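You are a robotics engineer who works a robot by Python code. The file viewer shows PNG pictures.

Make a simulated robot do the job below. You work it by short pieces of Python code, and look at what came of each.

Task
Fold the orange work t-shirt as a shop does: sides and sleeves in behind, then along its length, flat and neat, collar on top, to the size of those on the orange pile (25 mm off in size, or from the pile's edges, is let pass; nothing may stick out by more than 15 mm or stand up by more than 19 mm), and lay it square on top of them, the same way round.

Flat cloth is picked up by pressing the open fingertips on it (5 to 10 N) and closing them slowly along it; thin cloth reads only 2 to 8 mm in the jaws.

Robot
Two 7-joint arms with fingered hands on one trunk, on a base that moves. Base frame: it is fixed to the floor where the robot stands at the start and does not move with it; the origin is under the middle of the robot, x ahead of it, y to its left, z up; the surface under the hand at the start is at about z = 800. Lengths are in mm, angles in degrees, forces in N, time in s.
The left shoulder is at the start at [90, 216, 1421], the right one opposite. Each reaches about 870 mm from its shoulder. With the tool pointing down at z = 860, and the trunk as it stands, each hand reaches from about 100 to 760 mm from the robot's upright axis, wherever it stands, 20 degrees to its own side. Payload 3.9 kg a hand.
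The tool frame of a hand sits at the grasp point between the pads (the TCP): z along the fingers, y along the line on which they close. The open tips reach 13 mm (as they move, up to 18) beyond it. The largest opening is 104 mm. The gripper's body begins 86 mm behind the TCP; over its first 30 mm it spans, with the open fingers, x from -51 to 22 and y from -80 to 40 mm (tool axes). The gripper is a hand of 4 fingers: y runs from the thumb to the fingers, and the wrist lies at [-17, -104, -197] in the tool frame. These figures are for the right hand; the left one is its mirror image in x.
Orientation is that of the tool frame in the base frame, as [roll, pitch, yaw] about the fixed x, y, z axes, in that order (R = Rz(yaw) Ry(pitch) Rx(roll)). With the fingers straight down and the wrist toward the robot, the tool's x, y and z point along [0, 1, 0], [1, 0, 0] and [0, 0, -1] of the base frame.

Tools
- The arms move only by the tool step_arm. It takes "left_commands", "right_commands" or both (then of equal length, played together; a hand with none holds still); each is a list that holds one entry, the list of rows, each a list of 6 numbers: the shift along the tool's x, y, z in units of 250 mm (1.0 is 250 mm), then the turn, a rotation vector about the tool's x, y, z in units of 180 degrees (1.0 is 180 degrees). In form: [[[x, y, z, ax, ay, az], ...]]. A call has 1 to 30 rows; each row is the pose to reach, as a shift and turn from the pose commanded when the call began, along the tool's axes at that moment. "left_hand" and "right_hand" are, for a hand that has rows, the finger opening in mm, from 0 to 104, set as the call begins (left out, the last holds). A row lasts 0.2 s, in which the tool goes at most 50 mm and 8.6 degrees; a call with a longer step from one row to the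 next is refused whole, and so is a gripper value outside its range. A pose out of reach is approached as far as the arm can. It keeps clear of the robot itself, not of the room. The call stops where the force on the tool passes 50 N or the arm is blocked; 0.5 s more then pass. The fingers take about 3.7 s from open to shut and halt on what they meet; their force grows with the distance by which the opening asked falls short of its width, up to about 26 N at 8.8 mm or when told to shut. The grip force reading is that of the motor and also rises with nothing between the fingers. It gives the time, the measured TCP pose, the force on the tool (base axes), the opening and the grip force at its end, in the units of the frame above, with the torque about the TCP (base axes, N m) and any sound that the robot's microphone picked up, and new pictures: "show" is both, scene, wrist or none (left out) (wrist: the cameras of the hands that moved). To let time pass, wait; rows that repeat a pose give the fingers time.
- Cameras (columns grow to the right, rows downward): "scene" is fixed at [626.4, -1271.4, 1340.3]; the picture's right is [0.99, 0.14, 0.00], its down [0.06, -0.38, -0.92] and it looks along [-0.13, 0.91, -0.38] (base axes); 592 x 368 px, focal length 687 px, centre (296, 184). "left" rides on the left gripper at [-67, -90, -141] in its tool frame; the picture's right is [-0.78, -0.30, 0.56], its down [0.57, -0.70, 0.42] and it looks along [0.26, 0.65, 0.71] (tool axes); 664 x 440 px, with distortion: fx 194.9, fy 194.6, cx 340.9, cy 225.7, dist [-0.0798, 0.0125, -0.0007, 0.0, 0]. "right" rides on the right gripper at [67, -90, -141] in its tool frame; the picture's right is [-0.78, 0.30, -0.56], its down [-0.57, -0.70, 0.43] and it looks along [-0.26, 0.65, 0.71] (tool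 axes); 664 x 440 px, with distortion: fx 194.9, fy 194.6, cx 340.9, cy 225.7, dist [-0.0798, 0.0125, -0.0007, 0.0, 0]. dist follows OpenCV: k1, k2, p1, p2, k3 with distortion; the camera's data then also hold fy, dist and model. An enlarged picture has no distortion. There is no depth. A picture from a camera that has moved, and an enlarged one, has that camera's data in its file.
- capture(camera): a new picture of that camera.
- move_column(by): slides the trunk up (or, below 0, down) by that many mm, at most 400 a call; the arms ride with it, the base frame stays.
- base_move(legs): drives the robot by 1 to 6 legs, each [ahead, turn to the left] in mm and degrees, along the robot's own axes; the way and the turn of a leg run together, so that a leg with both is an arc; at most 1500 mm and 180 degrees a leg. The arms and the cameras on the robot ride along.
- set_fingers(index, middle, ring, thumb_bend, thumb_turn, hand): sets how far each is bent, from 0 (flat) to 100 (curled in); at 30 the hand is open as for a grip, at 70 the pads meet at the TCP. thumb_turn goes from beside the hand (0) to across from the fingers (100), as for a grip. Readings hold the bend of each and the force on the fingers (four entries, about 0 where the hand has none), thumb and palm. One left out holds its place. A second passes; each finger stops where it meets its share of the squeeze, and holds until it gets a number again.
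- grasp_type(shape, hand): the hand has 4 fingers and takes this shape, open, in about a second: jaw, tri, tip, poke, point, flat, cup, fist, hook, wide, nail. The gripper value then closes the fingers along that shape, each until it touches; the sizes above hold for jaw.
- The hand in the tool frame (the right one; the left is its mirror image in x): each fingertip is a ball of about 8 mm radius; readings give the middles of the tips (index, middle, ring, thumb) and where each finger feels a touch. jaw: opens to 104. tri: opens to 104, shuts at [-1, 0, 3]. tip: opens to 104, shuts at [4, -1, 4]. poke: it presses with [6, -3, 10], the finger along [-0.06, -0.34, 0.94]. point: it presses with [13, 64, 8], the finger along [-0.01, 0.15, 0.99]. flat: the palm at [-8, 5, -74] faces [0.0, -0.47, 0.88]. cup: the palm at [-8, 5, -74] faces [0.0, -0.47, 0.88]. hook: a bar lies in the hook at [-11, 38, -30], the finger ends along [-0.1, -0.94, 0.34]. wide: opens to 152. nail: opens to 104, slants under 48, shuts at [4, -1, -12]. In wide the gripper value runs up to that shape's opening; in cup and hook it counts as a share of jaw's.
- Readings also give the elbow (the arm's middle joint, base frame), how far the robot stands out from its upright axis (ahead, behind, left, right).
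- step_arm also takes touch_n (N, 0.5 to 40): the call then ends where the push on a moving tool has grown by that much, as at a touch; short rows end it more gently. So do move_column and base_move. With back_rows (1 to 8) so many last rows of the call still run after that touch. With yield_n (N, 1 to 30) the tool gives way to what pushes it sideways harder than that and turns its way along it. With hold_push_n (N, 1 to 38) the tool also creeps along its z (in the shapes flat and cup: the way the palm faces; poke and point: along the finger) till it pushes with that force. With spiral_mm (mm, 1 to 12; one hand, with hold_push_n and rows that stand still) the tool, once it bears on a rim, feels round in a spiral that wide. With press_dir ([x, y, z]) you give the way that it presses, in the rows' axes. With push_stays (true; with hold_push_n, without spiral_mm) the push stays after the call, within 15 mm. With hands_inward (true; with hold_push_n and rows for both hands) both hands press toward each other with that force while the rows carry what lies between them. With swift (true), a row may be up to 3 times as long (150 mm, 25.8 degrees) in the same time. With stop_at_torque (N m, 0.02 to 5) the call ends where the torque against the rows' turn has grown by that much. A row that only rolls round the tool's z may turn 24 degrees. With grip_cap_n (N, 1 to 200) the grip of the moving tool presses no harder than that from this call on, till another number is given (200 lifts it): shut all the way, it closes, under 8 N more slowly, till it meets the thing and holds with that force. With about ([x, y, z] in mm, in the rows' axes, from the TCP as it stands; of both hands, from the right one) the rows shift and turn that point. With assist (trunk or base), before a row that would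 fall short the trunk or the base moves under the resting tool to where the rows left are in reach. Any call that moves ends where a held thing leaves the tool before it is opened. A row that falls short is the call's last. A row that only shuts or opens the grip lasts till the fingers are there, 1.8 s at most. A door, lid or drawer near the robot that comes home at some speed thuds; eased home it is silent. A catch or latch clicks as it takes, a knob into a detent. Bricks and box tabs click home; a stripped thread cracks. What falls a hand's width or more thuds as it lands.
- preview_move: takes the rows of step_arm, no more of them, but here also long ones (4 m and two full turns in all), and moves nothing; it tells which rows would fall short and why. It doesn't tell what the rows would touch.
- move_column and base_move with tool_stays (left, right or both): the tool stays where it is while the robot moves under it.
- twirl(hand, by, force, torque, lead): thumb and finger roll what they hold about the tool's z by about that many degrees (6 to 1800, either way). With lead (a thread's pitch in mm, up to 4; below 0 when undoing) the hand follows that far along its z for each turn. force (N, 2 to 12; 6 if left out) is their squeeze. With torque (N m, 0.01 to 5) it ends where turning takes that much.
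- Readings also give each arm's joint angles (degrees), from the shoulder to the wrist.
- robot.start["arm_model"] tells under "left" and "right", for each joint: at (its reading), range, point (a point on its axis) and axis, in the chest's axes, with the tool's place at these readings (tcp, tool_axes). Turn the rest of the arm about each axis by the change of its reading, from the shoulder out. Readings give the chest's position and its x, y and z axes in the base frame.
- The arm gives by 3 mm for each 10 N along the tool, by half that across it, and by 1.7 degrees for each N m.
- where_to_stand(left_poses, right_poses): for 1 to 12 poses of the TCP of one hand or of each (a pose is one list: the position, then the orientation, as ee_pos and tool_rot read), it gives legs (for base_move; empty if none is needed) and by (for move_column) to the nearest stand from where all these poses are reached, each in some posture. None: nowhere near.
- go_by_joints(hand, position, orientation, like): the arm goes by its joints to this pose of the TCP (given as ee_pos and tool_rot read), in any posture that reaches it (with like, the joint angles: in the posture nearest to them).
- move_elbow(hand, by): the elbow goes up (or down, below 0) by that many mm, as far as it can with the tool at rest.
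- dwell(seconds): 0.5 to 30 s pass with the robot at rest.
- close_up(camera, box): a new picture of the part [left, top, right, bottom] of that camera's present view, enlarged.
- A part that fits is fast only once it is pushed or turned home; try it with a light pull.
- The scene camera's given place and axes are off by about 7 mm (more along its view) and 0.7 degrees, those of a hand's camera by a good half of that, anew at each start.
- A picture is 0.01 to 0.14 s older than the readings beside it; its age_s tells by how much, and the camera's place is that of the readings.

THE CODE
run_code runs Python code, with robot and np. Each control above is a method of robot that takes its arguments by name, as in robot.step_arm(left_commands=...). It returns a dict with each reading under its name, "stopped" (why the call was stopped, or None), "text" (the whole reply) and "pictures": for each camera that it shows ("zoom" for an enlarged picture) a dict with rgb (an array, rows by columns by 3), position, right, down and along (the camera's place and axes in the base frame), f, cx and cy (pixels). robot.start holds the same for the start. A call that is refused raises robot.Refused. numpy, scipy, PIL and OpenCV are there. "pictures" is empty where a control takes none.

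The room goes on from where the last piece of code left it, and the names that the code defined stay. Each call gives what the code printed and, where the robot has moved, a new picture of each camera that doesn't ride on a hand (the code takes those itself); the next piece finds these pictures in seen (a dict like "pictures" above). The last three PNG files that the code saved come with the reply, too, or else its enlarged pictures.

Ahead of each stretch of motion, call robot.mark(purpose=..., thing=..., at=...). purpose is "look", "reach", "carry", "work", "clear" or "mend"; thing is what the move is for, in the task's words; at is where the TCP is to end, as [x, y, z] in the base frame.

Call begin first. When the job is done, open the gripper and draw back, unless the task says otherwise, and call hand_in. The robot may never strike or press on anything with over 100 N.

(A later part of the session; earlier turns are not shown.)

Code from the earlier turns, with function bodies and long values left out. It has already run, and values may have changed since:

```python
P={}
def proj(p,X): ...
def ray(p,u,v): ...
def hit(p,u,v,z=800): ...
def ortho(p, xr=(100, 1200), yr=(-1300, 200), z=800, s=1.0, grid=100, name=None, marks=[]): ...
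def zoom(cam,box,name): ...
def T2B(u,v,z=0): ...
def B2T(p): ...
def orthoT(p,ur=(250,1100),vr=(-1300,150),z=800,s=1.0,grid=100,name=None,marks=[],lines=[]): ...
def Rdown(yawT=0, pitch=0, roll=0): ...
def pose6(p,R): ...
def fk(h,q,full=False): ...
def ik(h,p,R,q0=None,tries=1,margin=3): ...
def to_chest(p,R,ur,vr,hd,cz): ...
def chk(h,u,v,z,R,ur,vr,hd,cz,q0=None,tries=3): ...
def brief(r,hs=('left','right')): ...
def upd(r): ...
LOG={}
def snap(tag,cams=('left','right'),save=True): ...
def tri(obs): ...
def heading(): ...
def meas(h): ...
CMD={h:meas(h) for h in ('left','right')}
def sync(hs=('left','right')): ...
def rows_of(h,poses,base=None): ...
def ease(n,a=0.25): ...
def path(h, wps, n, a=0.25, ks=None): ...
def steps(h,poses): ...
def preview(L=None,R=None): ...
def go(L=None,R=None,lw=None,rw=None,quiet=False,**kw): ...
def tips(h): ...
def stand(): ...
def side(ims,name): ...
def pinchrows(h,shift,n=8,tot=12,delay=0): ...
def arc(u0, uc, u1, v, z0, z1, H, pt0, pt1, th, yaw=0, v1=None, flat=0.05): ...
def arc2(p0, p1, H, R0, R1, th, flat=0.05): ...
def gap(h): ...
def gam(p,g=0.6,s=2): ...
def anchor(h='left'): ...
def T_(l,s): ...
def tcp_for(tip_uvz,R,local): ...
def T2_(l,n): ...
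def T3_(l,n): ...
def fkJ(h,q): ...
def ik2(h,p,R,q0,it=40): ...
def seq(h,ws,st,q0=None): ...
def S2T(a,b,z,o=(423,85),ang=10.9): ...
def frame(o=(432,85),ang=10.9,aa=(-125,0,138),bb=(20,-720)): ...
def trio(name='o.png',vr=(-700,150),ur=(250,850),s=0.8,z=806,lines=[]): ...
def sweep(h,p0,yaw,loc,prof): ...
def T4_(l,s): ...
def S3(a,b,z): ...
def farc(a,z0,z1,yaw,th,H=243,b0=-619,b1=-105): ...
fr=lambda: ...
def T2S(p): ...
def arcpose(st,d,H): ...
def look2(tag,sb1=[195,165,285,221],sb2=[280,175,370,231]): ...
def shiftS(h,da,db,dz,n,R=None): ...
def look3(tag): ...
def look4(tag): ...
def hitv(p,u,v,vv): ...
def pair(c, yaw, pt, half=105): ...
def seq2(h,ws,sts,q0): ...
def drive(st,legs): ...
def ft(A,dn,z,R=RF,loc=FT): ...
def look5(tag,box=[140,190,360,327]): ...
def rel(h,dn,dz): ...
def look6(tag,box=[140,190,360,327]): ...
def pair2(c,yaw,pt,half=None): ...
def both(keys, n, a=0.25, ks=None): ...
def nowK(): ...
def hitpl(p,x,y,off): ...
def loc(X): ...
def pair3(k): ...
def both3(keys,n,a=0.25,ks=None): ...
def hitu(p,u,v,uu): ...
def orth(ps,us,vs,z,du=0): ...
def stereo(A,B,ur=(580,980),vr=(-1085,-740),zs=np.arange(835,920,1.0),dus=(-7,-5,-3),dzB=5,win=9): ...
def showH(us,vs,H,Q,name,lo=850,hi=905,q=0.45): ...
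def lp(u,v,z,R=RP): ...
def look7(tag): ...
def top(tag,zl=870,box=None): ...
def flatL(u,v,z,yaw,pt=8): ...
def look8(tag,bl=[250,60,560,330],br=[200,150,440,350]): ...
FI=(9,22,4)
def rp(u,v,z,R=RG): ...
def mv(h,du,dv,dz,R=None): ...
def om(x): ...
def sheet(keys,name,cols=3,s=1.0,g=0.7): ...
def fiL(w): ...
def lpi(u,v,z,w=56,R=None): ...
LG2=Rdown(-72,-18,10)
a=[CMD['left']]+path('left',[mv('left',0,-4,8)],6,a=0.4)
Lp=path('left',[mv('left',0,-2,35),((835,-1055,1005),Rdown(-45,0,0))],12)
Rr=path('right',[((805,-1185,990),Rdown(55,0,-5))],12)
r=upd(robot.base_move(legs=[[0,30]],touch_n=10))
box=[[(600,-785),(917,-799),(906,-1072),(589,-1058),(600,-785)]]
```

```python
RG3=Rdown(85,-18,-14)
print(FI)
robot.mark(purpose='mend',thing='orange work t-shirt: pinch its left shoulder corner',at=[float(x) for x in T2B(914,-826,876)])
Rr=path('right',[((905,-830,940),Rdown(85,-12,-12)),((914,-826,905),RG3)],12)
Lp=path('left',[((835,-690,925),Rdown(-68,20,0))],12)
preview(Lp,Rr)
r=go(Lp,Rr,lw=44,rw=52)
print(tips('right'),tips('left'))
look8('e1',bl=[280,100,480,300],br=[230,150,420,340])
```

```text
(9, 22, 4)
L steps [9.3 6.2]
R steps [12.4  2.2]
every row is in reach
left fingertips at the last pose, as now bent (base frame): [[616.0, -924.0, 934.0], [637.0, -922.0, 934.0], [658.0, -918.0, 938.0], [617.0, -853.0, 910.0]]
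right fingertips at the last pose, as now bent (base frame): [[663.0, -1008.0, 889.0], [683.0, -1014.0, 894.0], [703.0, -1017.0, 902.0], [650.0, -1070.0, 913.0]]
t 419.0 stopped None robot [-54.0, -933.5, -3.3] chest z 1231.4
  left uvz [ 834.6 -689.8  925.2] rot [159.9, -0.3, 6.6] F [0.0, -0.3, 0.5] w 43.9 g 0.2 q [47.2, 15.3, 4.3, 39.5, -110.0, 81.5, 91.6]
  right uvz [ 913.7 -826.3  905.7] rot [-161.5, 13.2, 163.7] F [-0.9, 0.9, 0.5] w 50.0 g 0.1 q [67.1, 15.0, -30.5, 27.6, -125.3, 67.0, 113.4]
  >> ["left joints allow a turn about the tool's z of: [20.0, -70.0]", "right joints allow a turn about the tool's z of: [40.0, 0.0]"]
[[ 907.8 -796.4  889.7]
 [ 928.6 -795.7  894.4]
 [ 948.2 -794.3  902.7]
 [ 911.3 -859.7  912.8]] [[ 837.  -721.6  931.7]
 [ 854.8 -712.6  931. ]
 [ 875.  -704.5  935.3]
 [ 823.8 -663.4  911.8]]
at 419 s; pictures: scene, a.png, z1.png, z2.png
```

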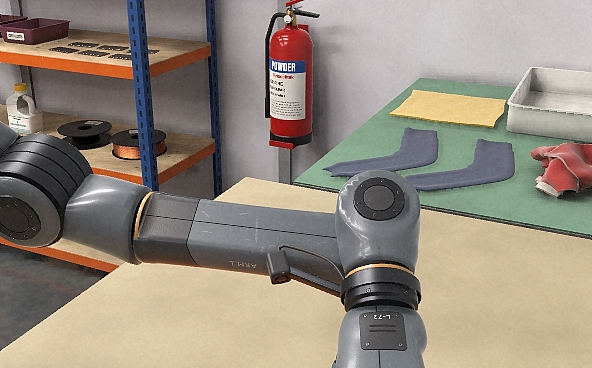

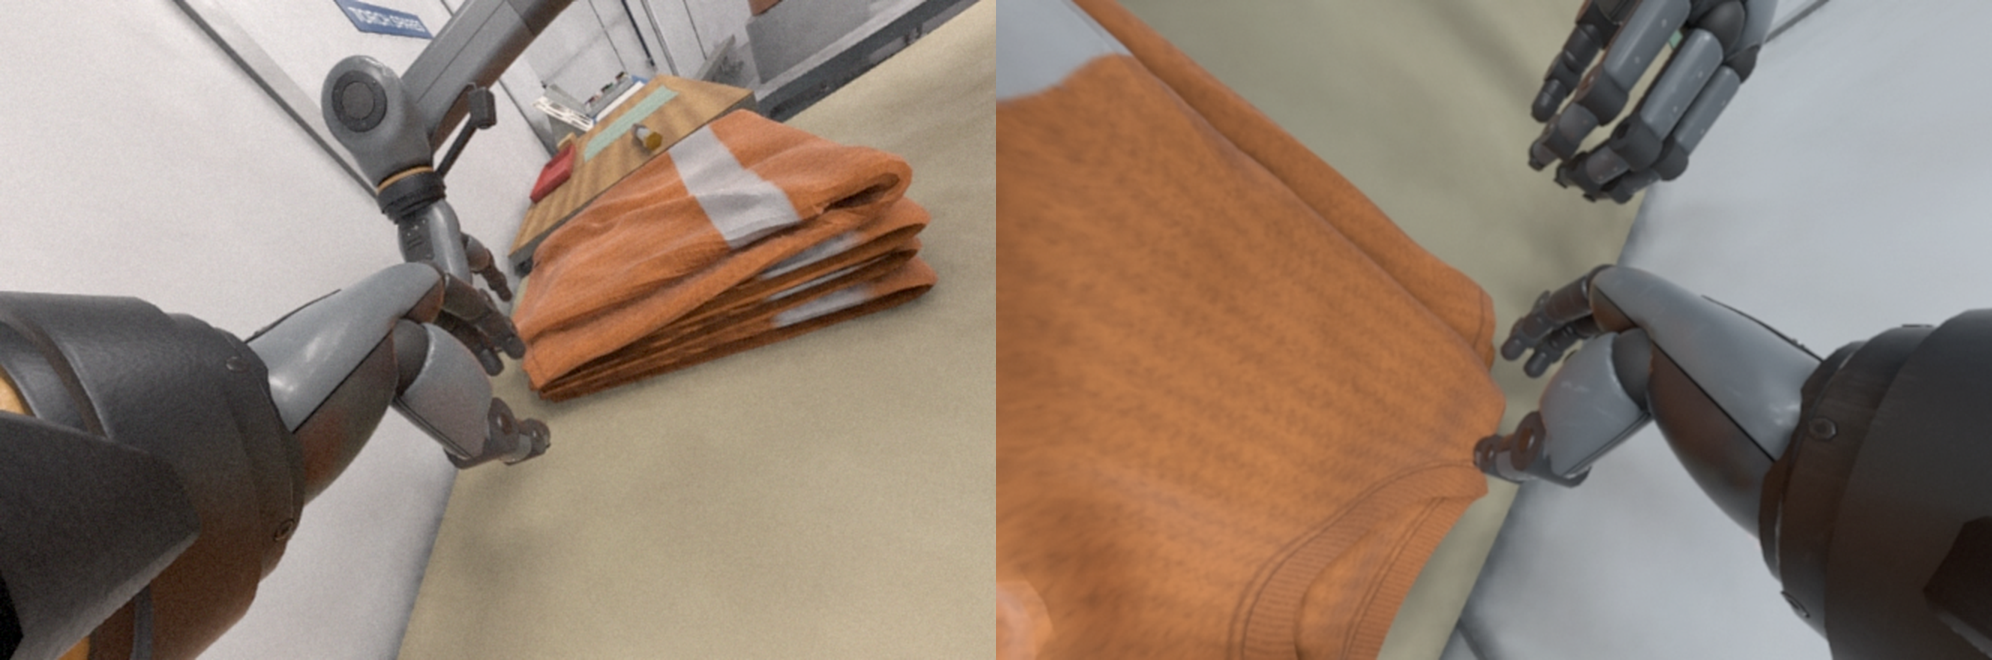

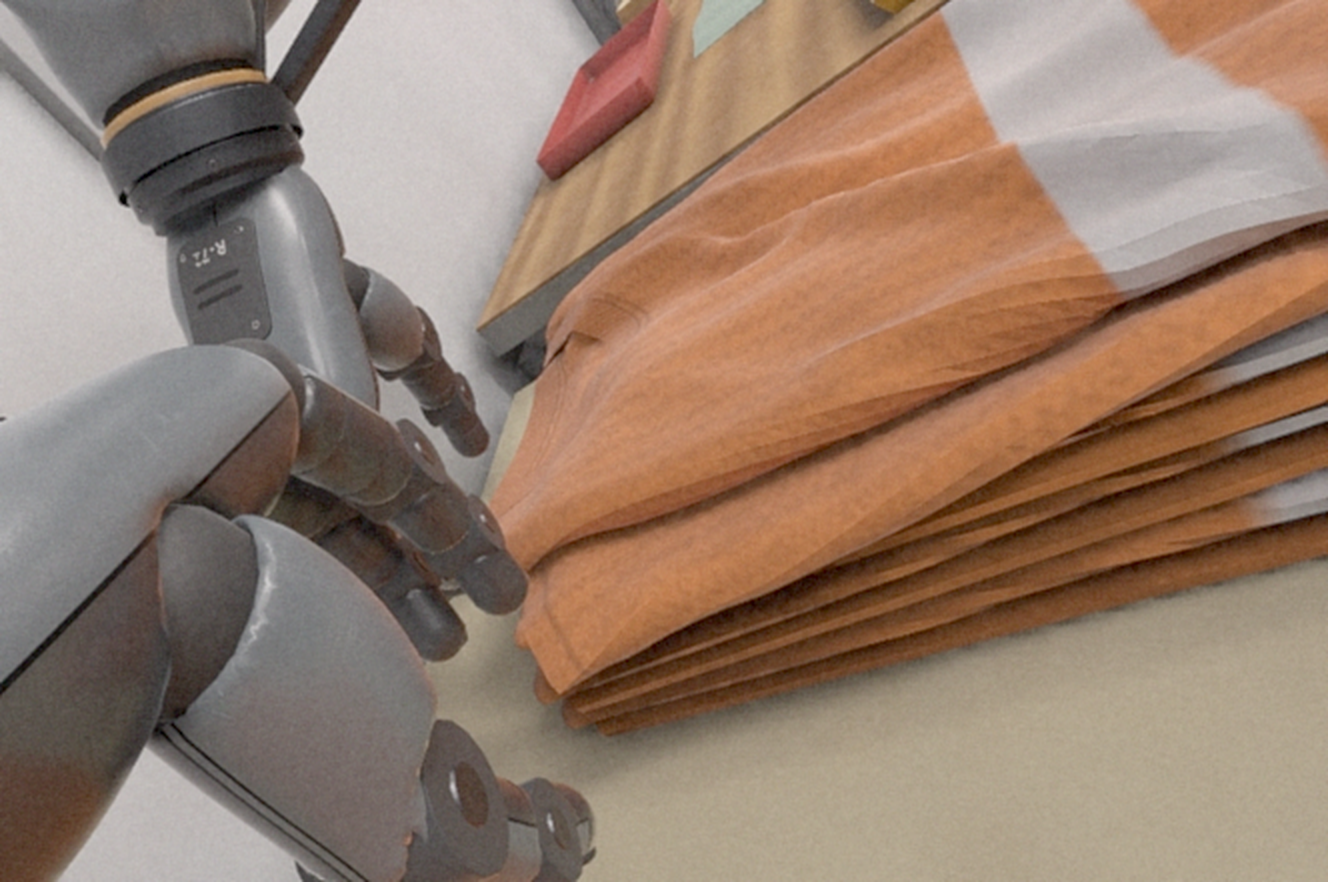

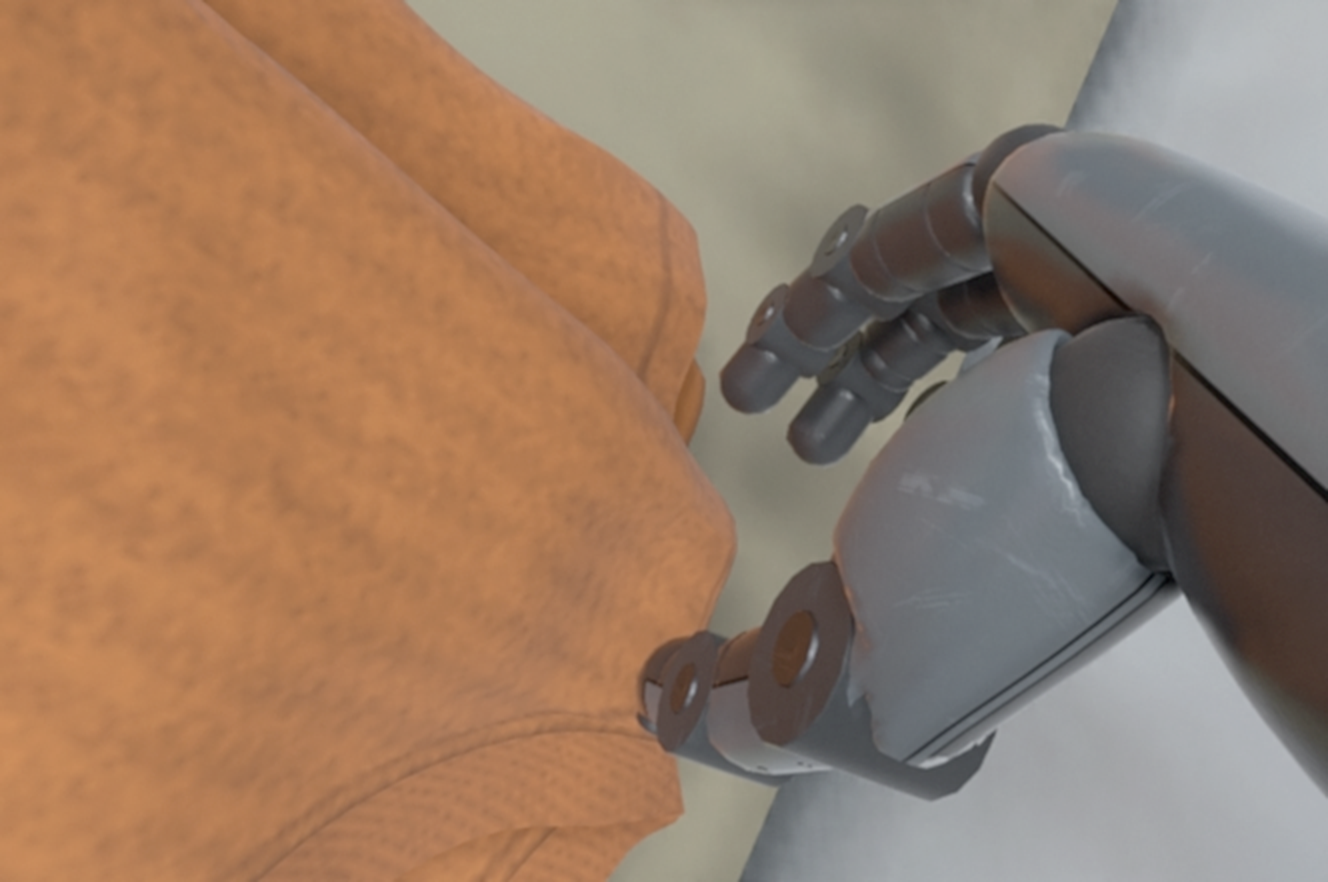

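```python
print(B2T(LOG['e1_r']['position']).round())
for z in (865,878): print(z,[B2T(hit(LOG['e1_r'],x/2,y/2,z)).round()[:2] for x,y in [(735,530),(690,450),(620,355),(690,235),(700,310),(700,375)]])
Rr=path('right',[((915,-827,876),Rdown(85,-20,-14))],7,a=0.2)
preview(None,Rr)
r=go(None,Rr,touch_n=1.5)
print(tips('right'))
look8('e2',bl=[300,170,400,270],br=[270,180,400,310])
```

```text
[ 812. -867. 1048.]
865 [array([ 944., -820.]), array([ 920., -811.]), array([ 890., -803.]), array([ 889., -765.]), array([ 902., -779.]), array([ 912., -793.])]
878 [array([ 934., -824.]), array([ 912., -815.]), array([ 884., -807.]), array([ 883., -773.]), array([ 896., -786.]), array([ 905., -798.])]
R steps [5.2 0.4]
every row is in reach
right fingertips at the last pose, as now bent (base frame): [[664.0, -1010.0, 859.0], [684.0, -1016.0, 864.0], [703.0, -1019.0, 872.0], [651.0, -1071.0, 885.0]]
t 420.8 stopped stopped in row 6 (right hand): the force on the tool changed by as much as was asked; the commanded pose now lies on the row's line, as far along as the tool got robot [-54.0, -933.5, -3.3] chest z 1231.4
  right uvz [ 914.9 -826.8  885.1] rot [-160.2, 13.3, 164.5] F [-0.8, 0.7, 0.7] w 50.0 g 0.0 q [68.5, 12.5, -30.7, 21.1, -125.6, 64.1, 110.4]
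  >> ["right joints allow a turn about the tool's z of: [40.0, 0.0]", "stopped in row 6 (right hand): the force on the tool changed by as much as was asked; the commanded pose now lies on the row's line, as far along as the tool got"]
[[ 908.7 -797.4  868.5]
 [ 929.5 -796.3  873.2]
 [ 949.1 -794.5  881.4]
 [ 912.8 -860.   893. ]]
at 421 s; pictures: scene, a.png, z1.png, z2.png
```

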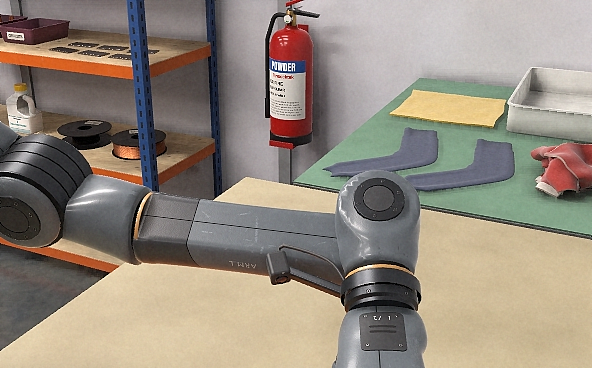

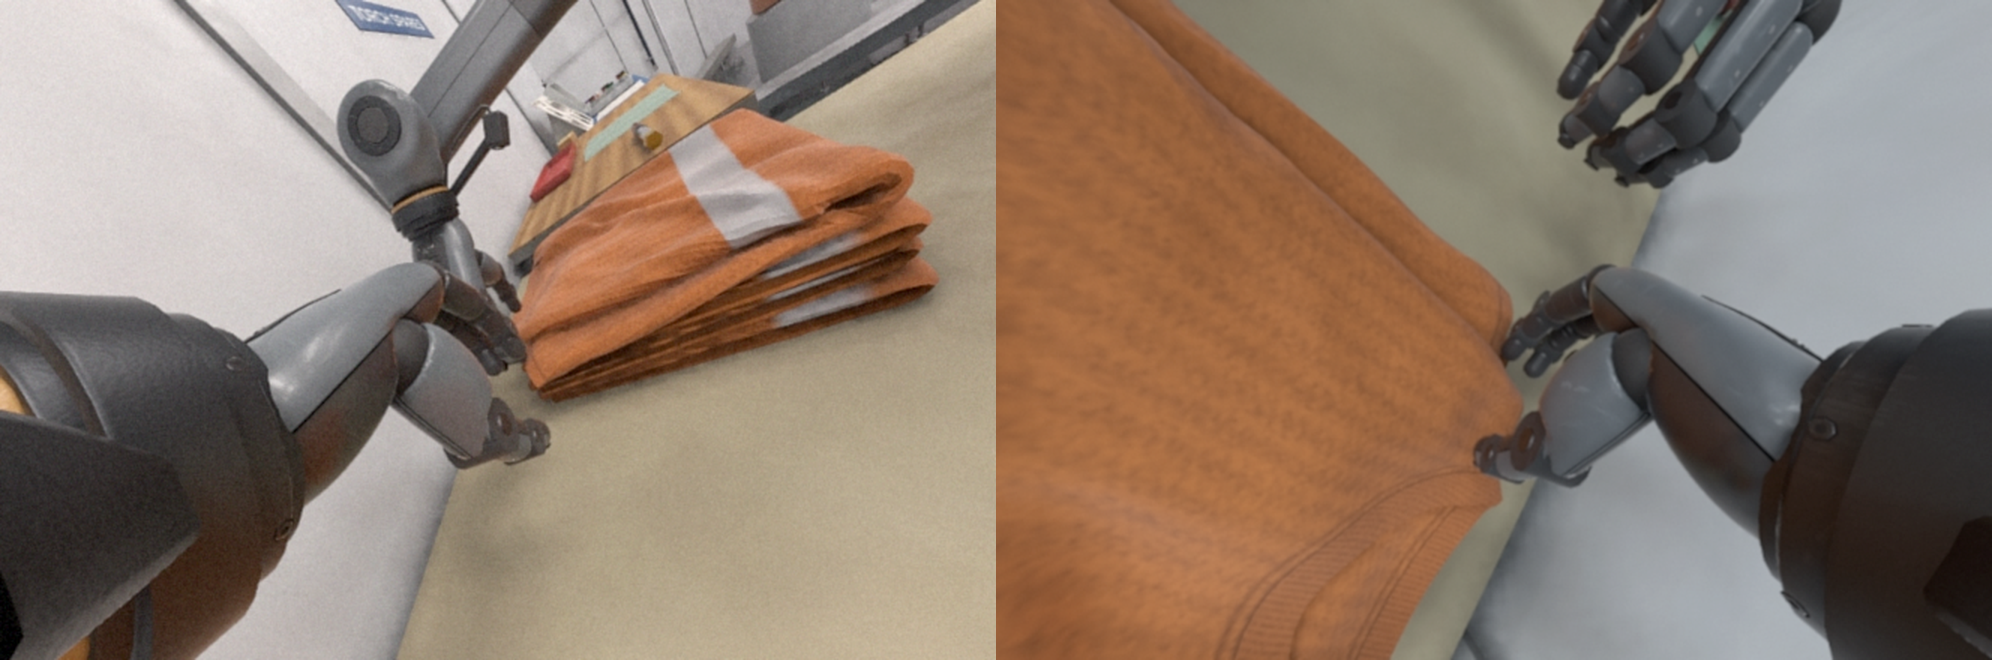

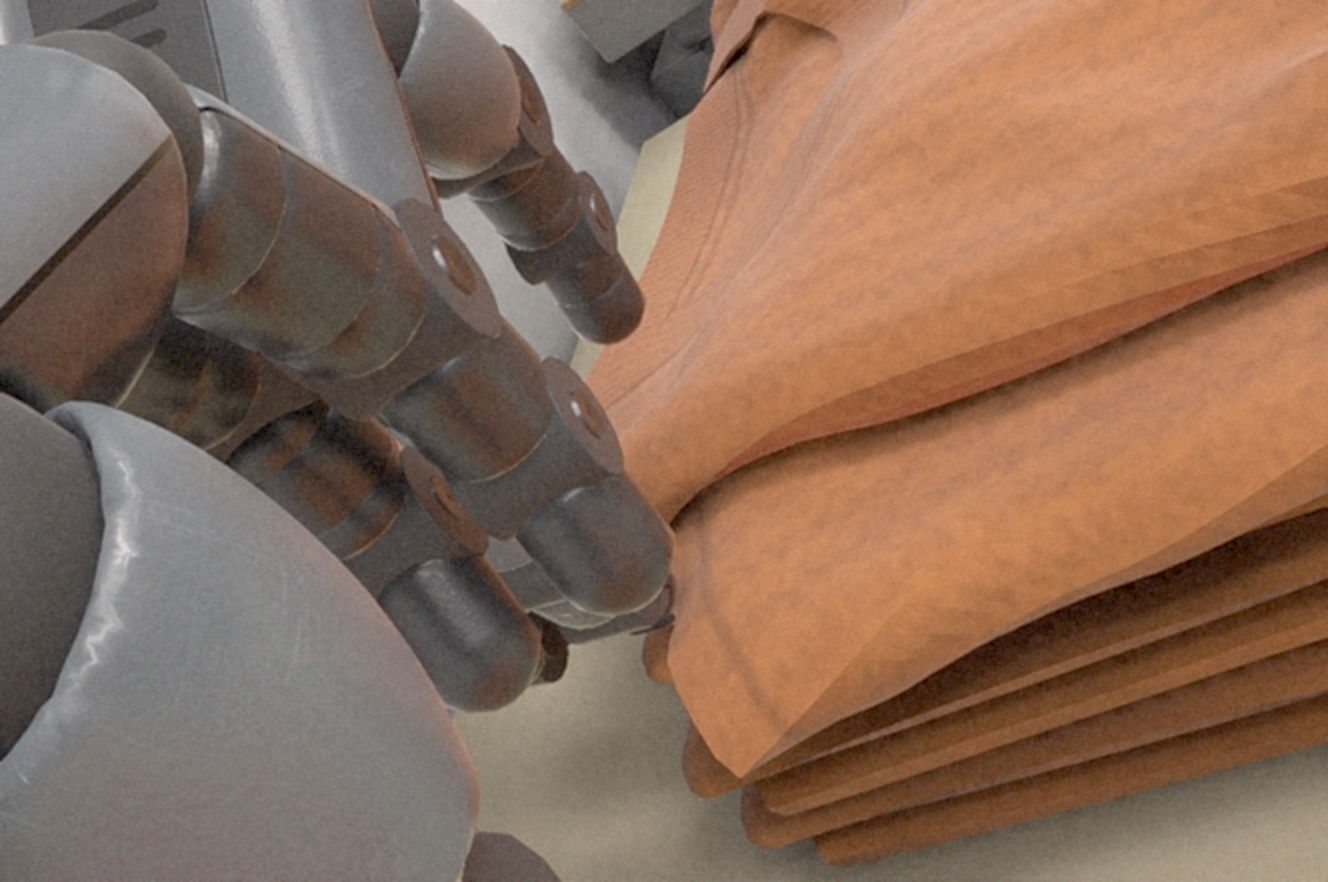

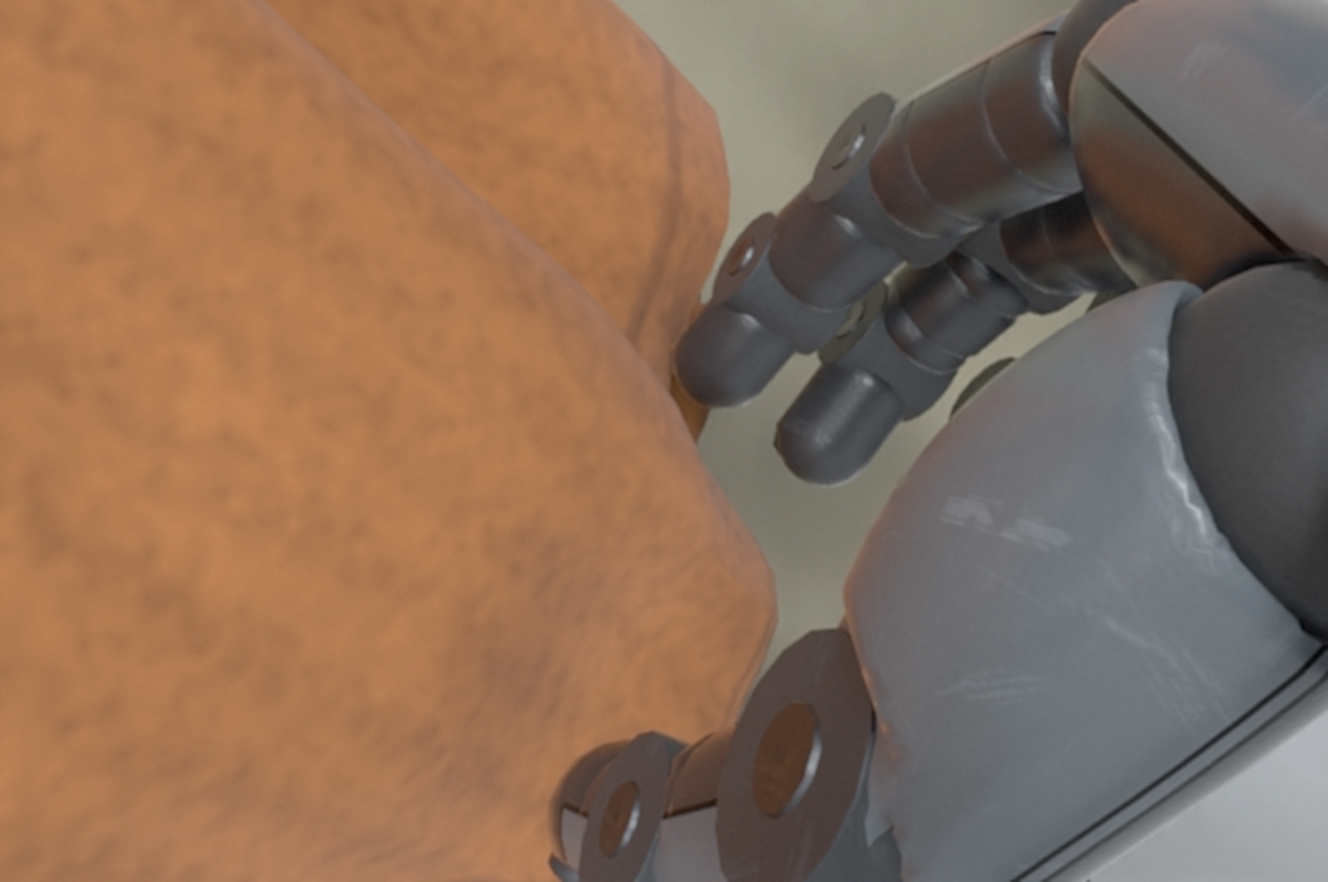

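```python
Rr=path('right',[mv('right',3,-6,-7.5)],10,a=0.05)
r=go(None,Rr,rw=0,grip_cap_n=16)
print(tips('right'),gap('right'))
look8('e3',bl=[300,170,400,270],br=[270,180,400,310])
```

```text
t 425.1 stopped None robot [-54.0, -933.5, -3.3] chest z 1231.4
  right uvz [ 917.7 -833.2  877.4] rot [-160.1, 13.3, 164.6] F [-1.0, 1.4, 0.7] w 0.0 g 15.7 q [68.7, 12.2, -30.3, 18.7, -125.3, 63.0, 108.6]
  >> ["right joints allow a turn about the tool's z of: [40.0, 0.0]"]
[[ 912.4 -831.4  871.2]
 [ 929.4 -831.5  874.6]
 [ 946.2 -832.5  881.9]
 [ 917.9 -846.9  878.2]] [17.8, 19.5, 32.0]
at 425 s; pictures: scene, a.png, z1.png, z2.png
```

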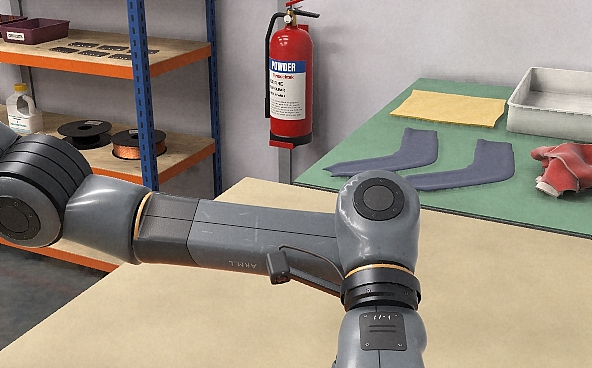

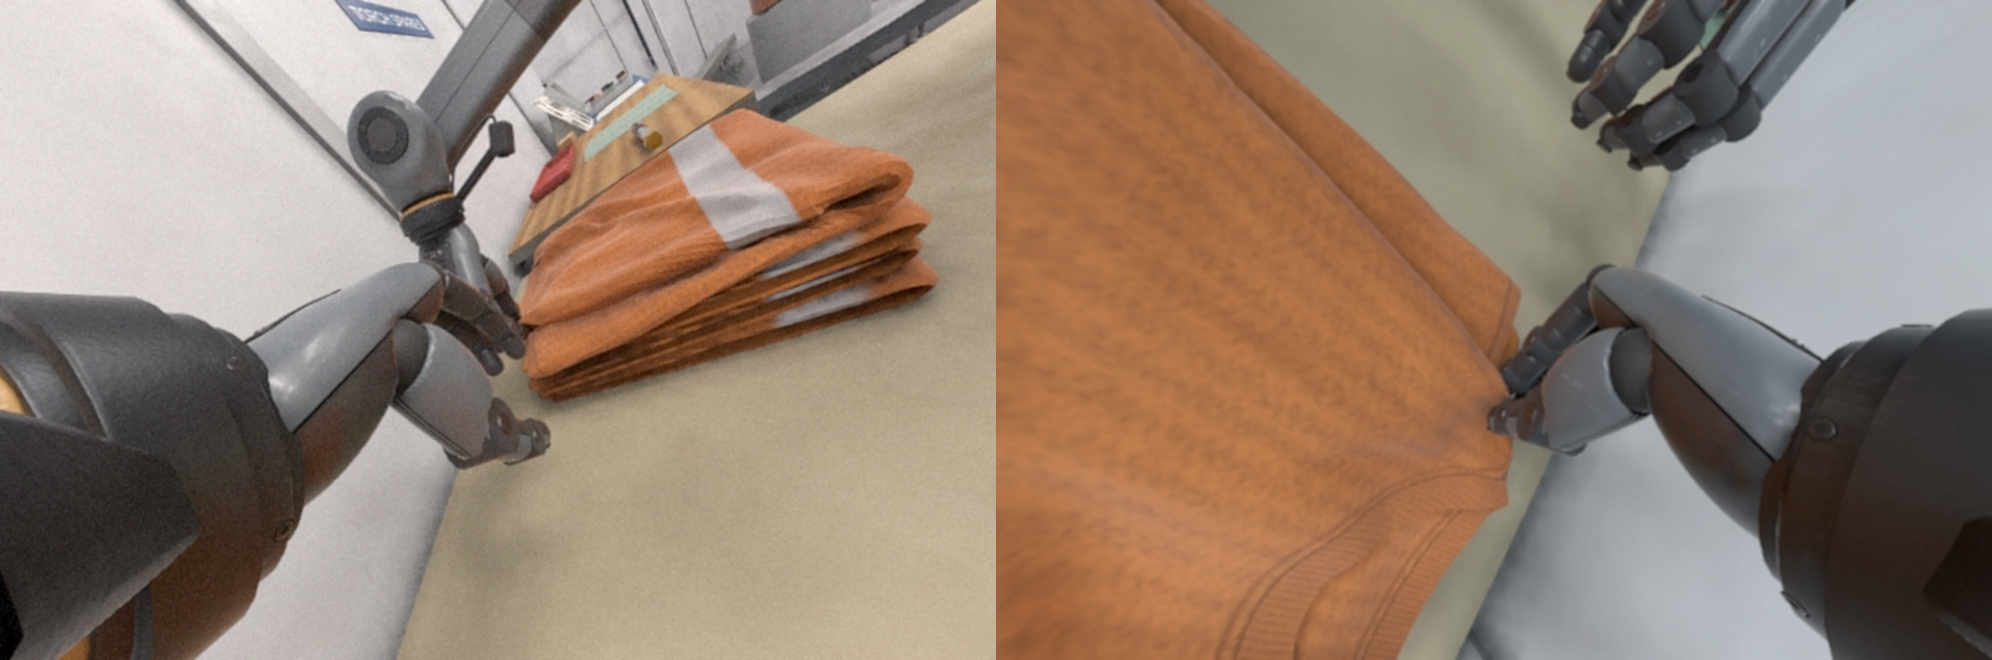

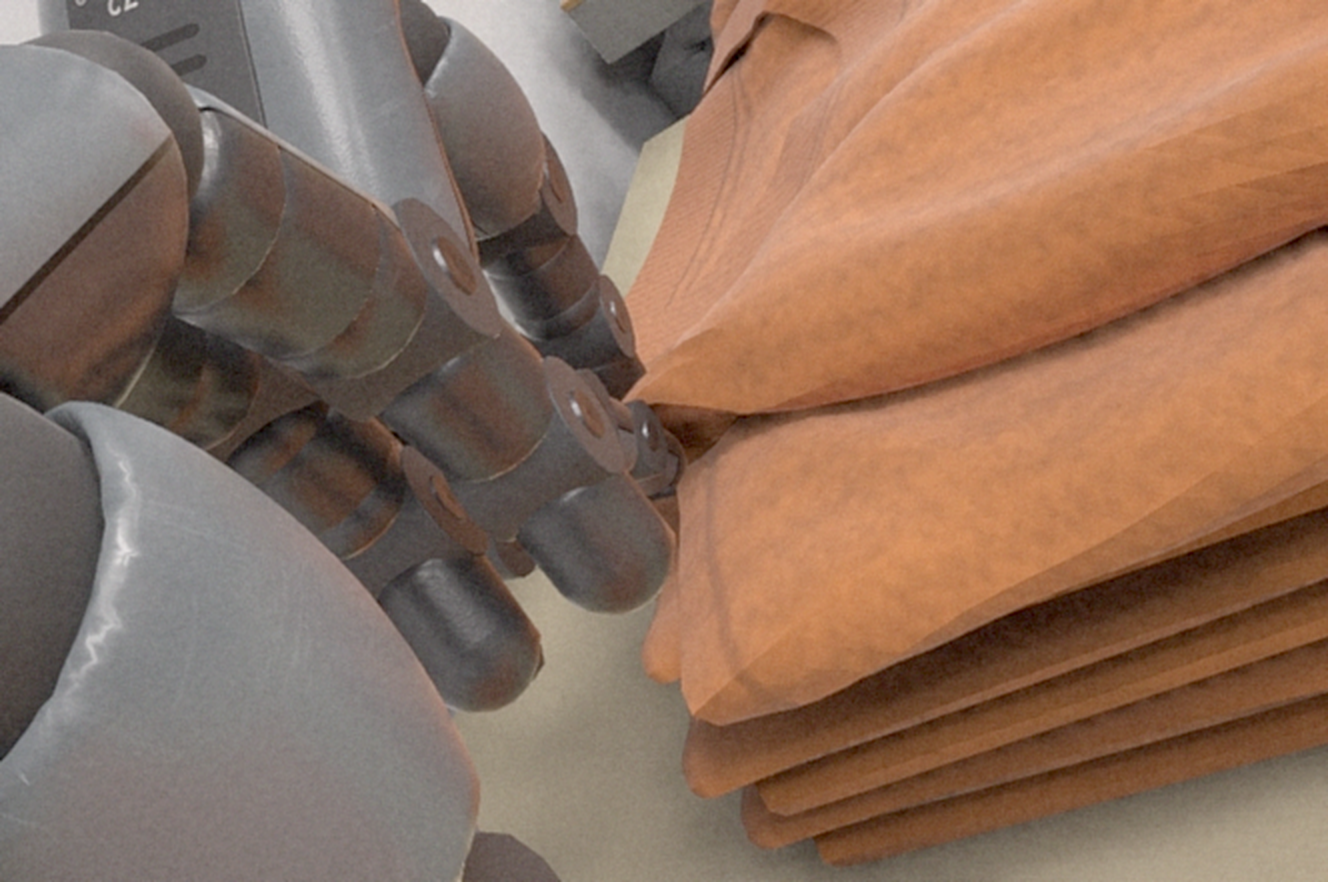

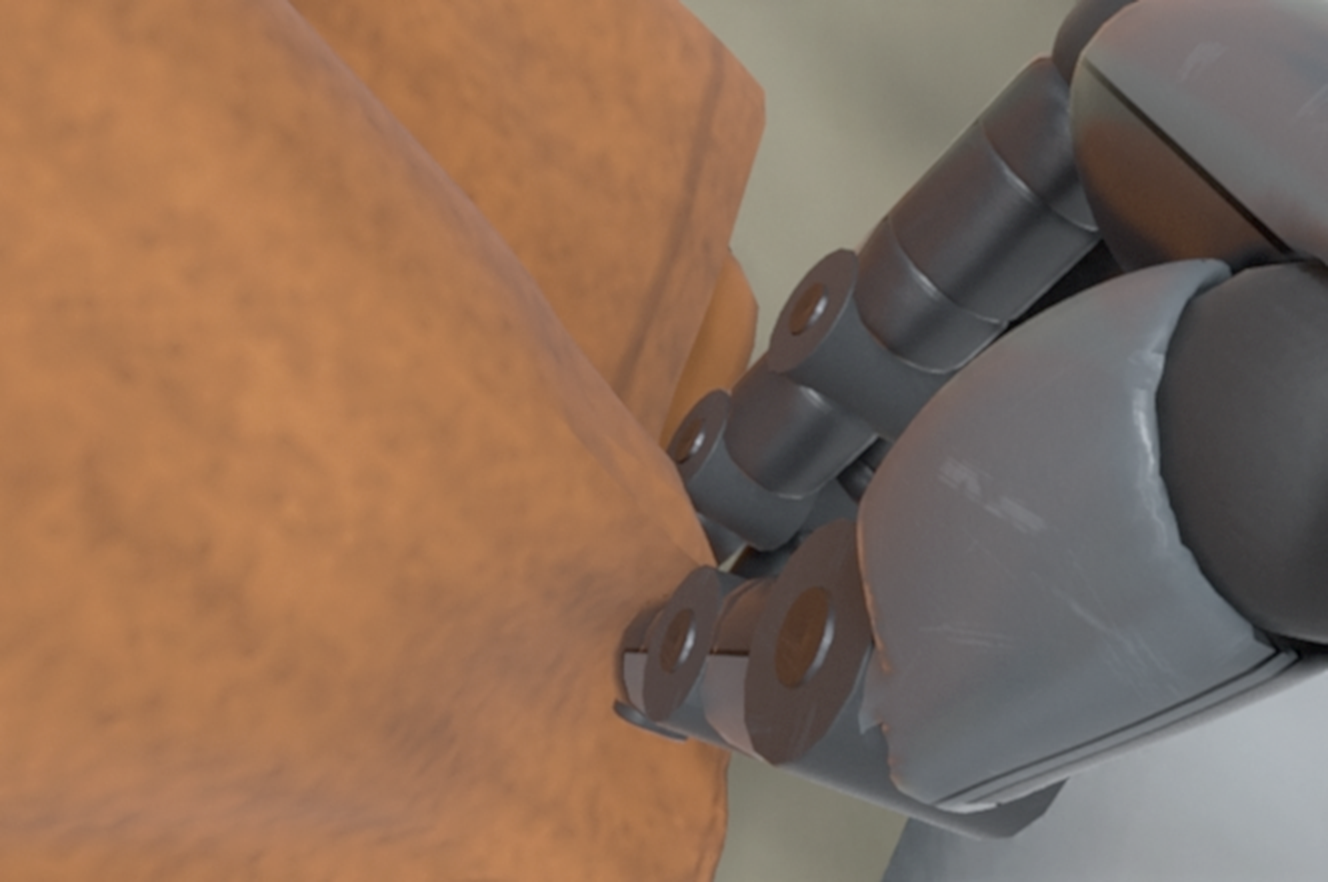

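```python
robot.mark(purpose='mend',thing='orange work t-shirt: hold its left shoulder up',at=[float(x) for x in T2B(900,-865,940)])
Rr=path('right',[mv('right',-2,-3,20),((902,-858,935),Rdown(85,-10,-10))],10)
preview(None,Rr)
r=go(None,Rr)
print(tips('right'),gap('right'))
look8('e4',bl=[300,150,420,270],br=[230,130,400,300])
```

```text
R steps [9.7 1.8]
every row is in reach
right fingertips at the last pose, as now bent (base frame): [[636.0, -1062.0, 930.0], [653.0, -1068.0, 932.0], [669.0, -1075.0, 939.0], [638.0, -1079.0, 934.0]]
t 427.3 stopped None robot [-54.0, -933.5, -3.3] chest z 1231.4
  right uvz [ 901.5 -858.1  935.1] rot [-169.3, 9.7, 161.3] F [-0.6, 0.8, 0.2] w 0.0 g 15.9 q [59.2, 23.8, -27.2, 43.4, -117.7, 72.7, 115.6]
  >> ["right joints allow a turn about the tool's z of: [40.0, -20.0]"]
[[ 895.9 -855.3  929.6]
 [ 913.1 -856.3  931.9]
 [ 930.3 -858.7  938. ]
 [ 901.4 -871.7  933.7]] [17.8, 19.5, 32.0]
at 428 s; pictures: scene, a.png, z1.png, z2.png
```

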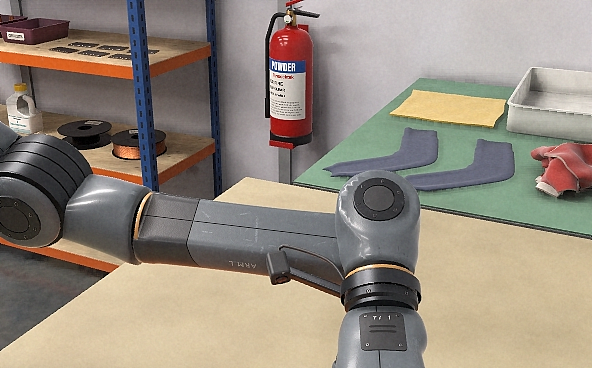

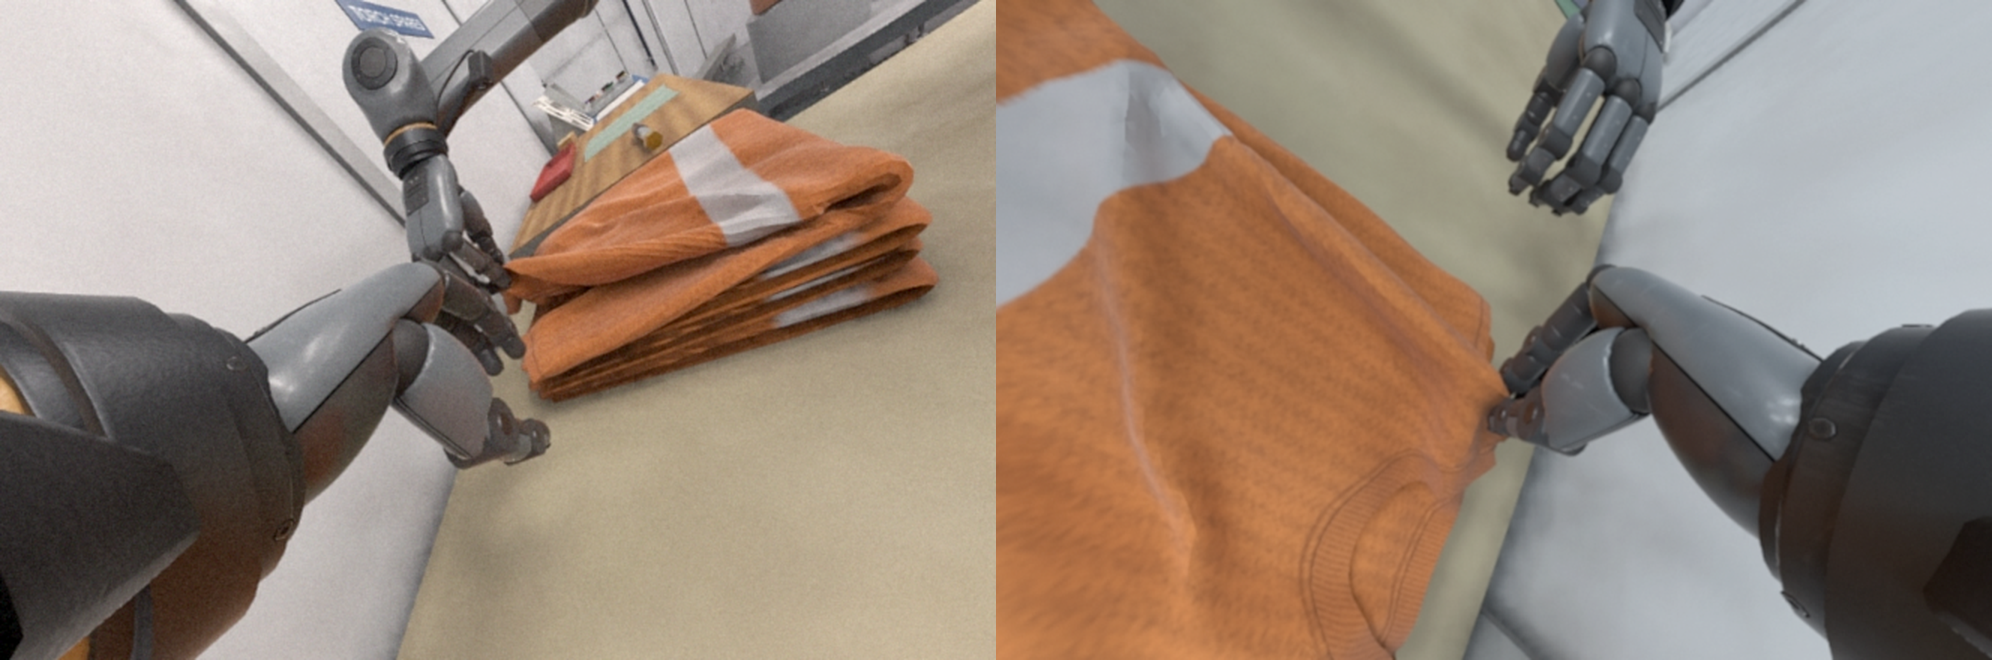

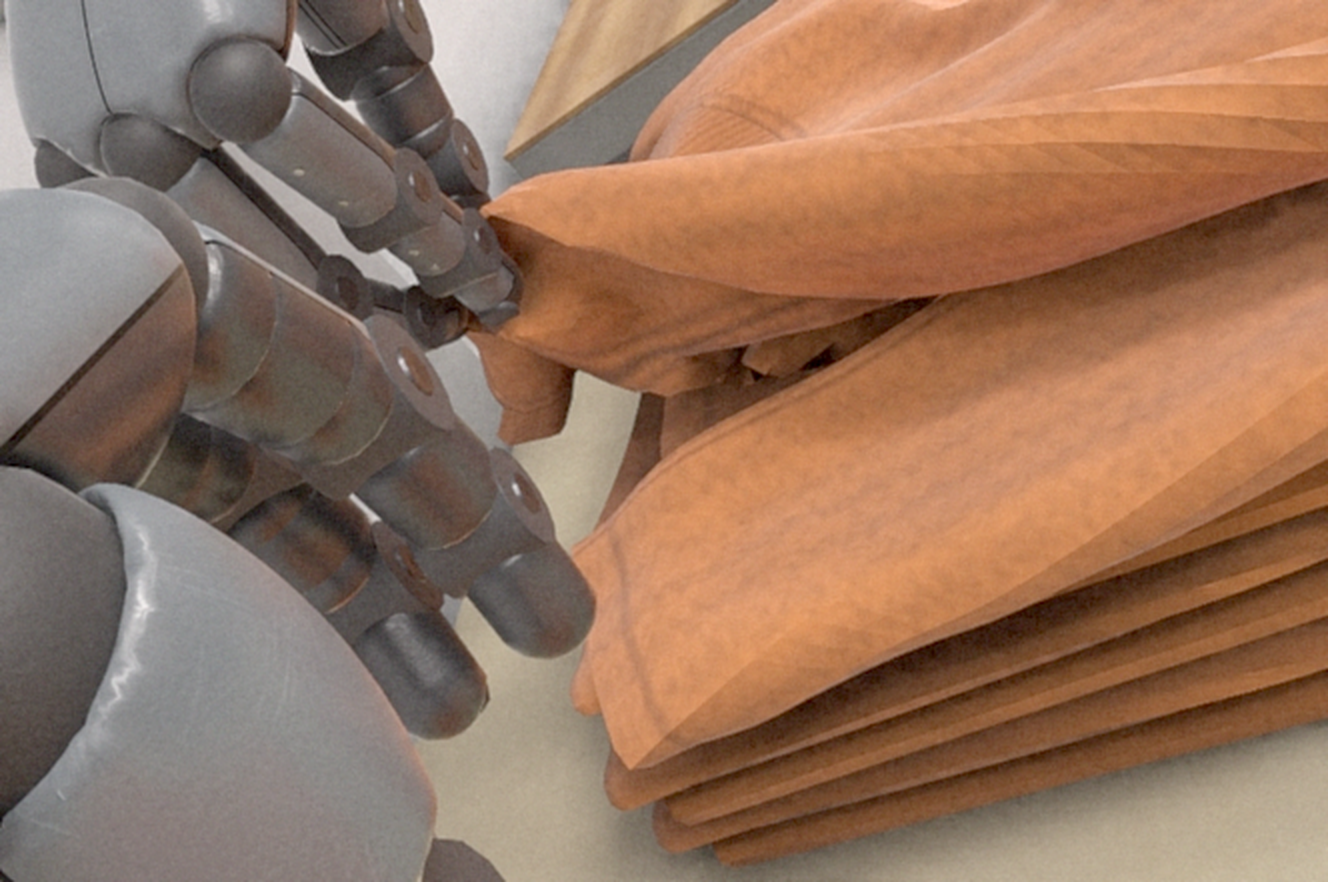

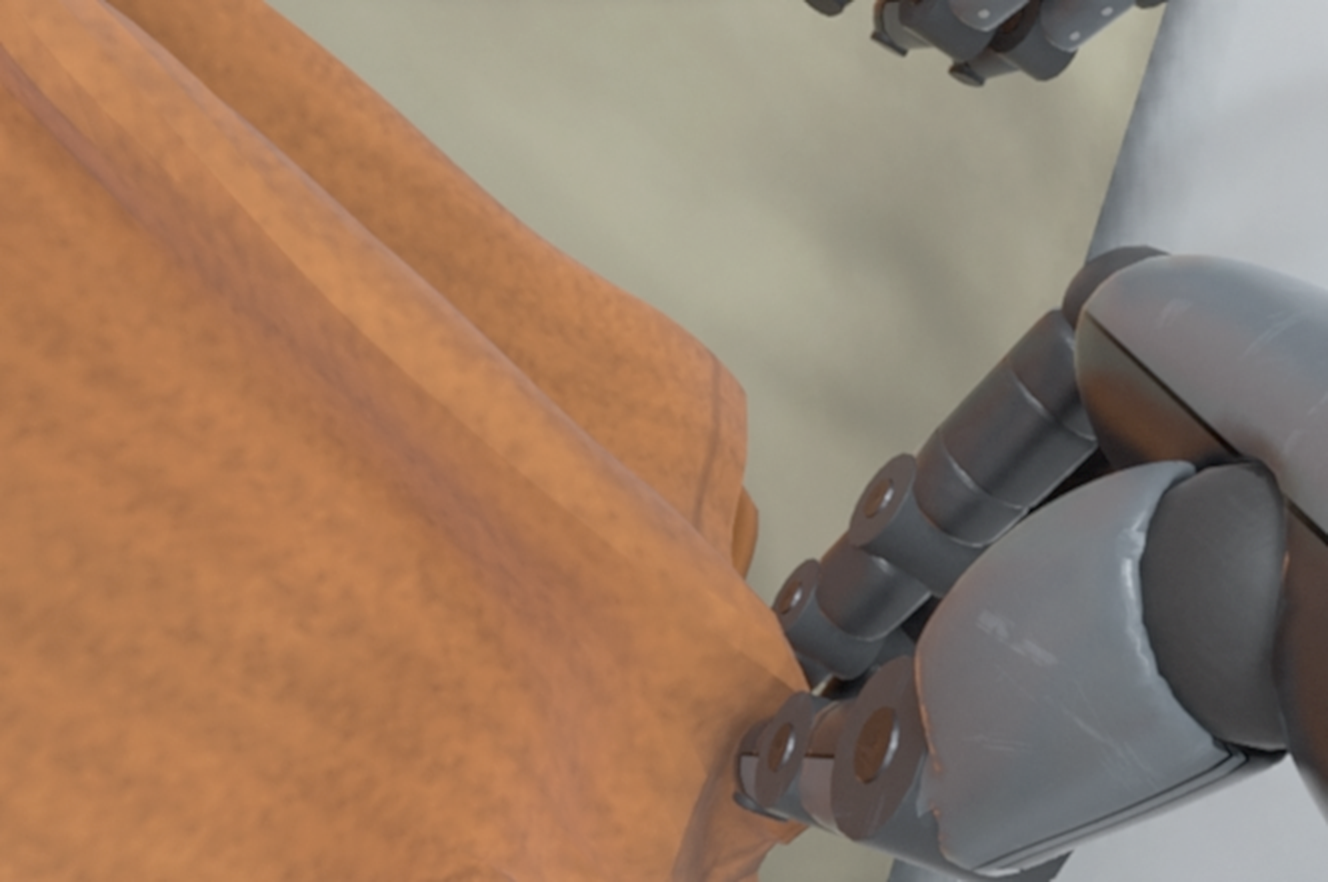

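```python
p=LOG['e4_l']; print(B2T(p['position']).round())
for z in (865,875): print(z,'seam',[B2T(hit(p,x/2,y/2,z)).round()[:2] for x,y in [(580,545),(625,505),(680,445),(770,398),(860,350),(940,298)]])
print('crease',[B2T(hit(p,x/2,y/2,858)).round()[:2] for x,y in [(632,768),(860,672),(1050,595)]])
print('crease R cam',[B2T(hit(LOG['e4_r'],x/2,y/2,866)).round()[:2] for x,y in [(745,400),(700,340),(540,235),(400,110),(265,2)]])
LOG['e4_l2']=zoom('left',[340,180,400,240],'z1.png'); gam(LOG['e4_l2'],0.5,2).save('z1.png')
LOG['e4_l3']=zoom('left',[340,100,620,290],'z2.png'); gam(LOG['e4_l3'],0.6,2).save('z2.png')
orthoT(LOG['31_left'],ur=(330,730),vr=(-700,-300),z=806,s=2.5,grid=20,name='o.png')
```

```text
[ 721. -592. 1025.]
865 seam [array([ 904., -834.]), array([ 892., -842.]), array([ 878., -856.]), array([ 852., -858.]), array([ 828., -860.]), array([ 808., -866.])]
875 seam [array([ 893., -819.]), array([ 881., -826.]), array([ 868., -840.]), array([ 844., -842.]), array([ 821., -844.]), array([ 803., -849.])]
crease [array([ 879., -762.]), array([ 827., -768.]), array([ 791., -771.])]
crease R cam [array([ 896., -771.]), array([ 876., -765.]), array([ 827., -773.]), array([ 787., -771.]), array([ 754., -772.])]
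at 428 s; pictures: z1.png, z2.png, o.png
```

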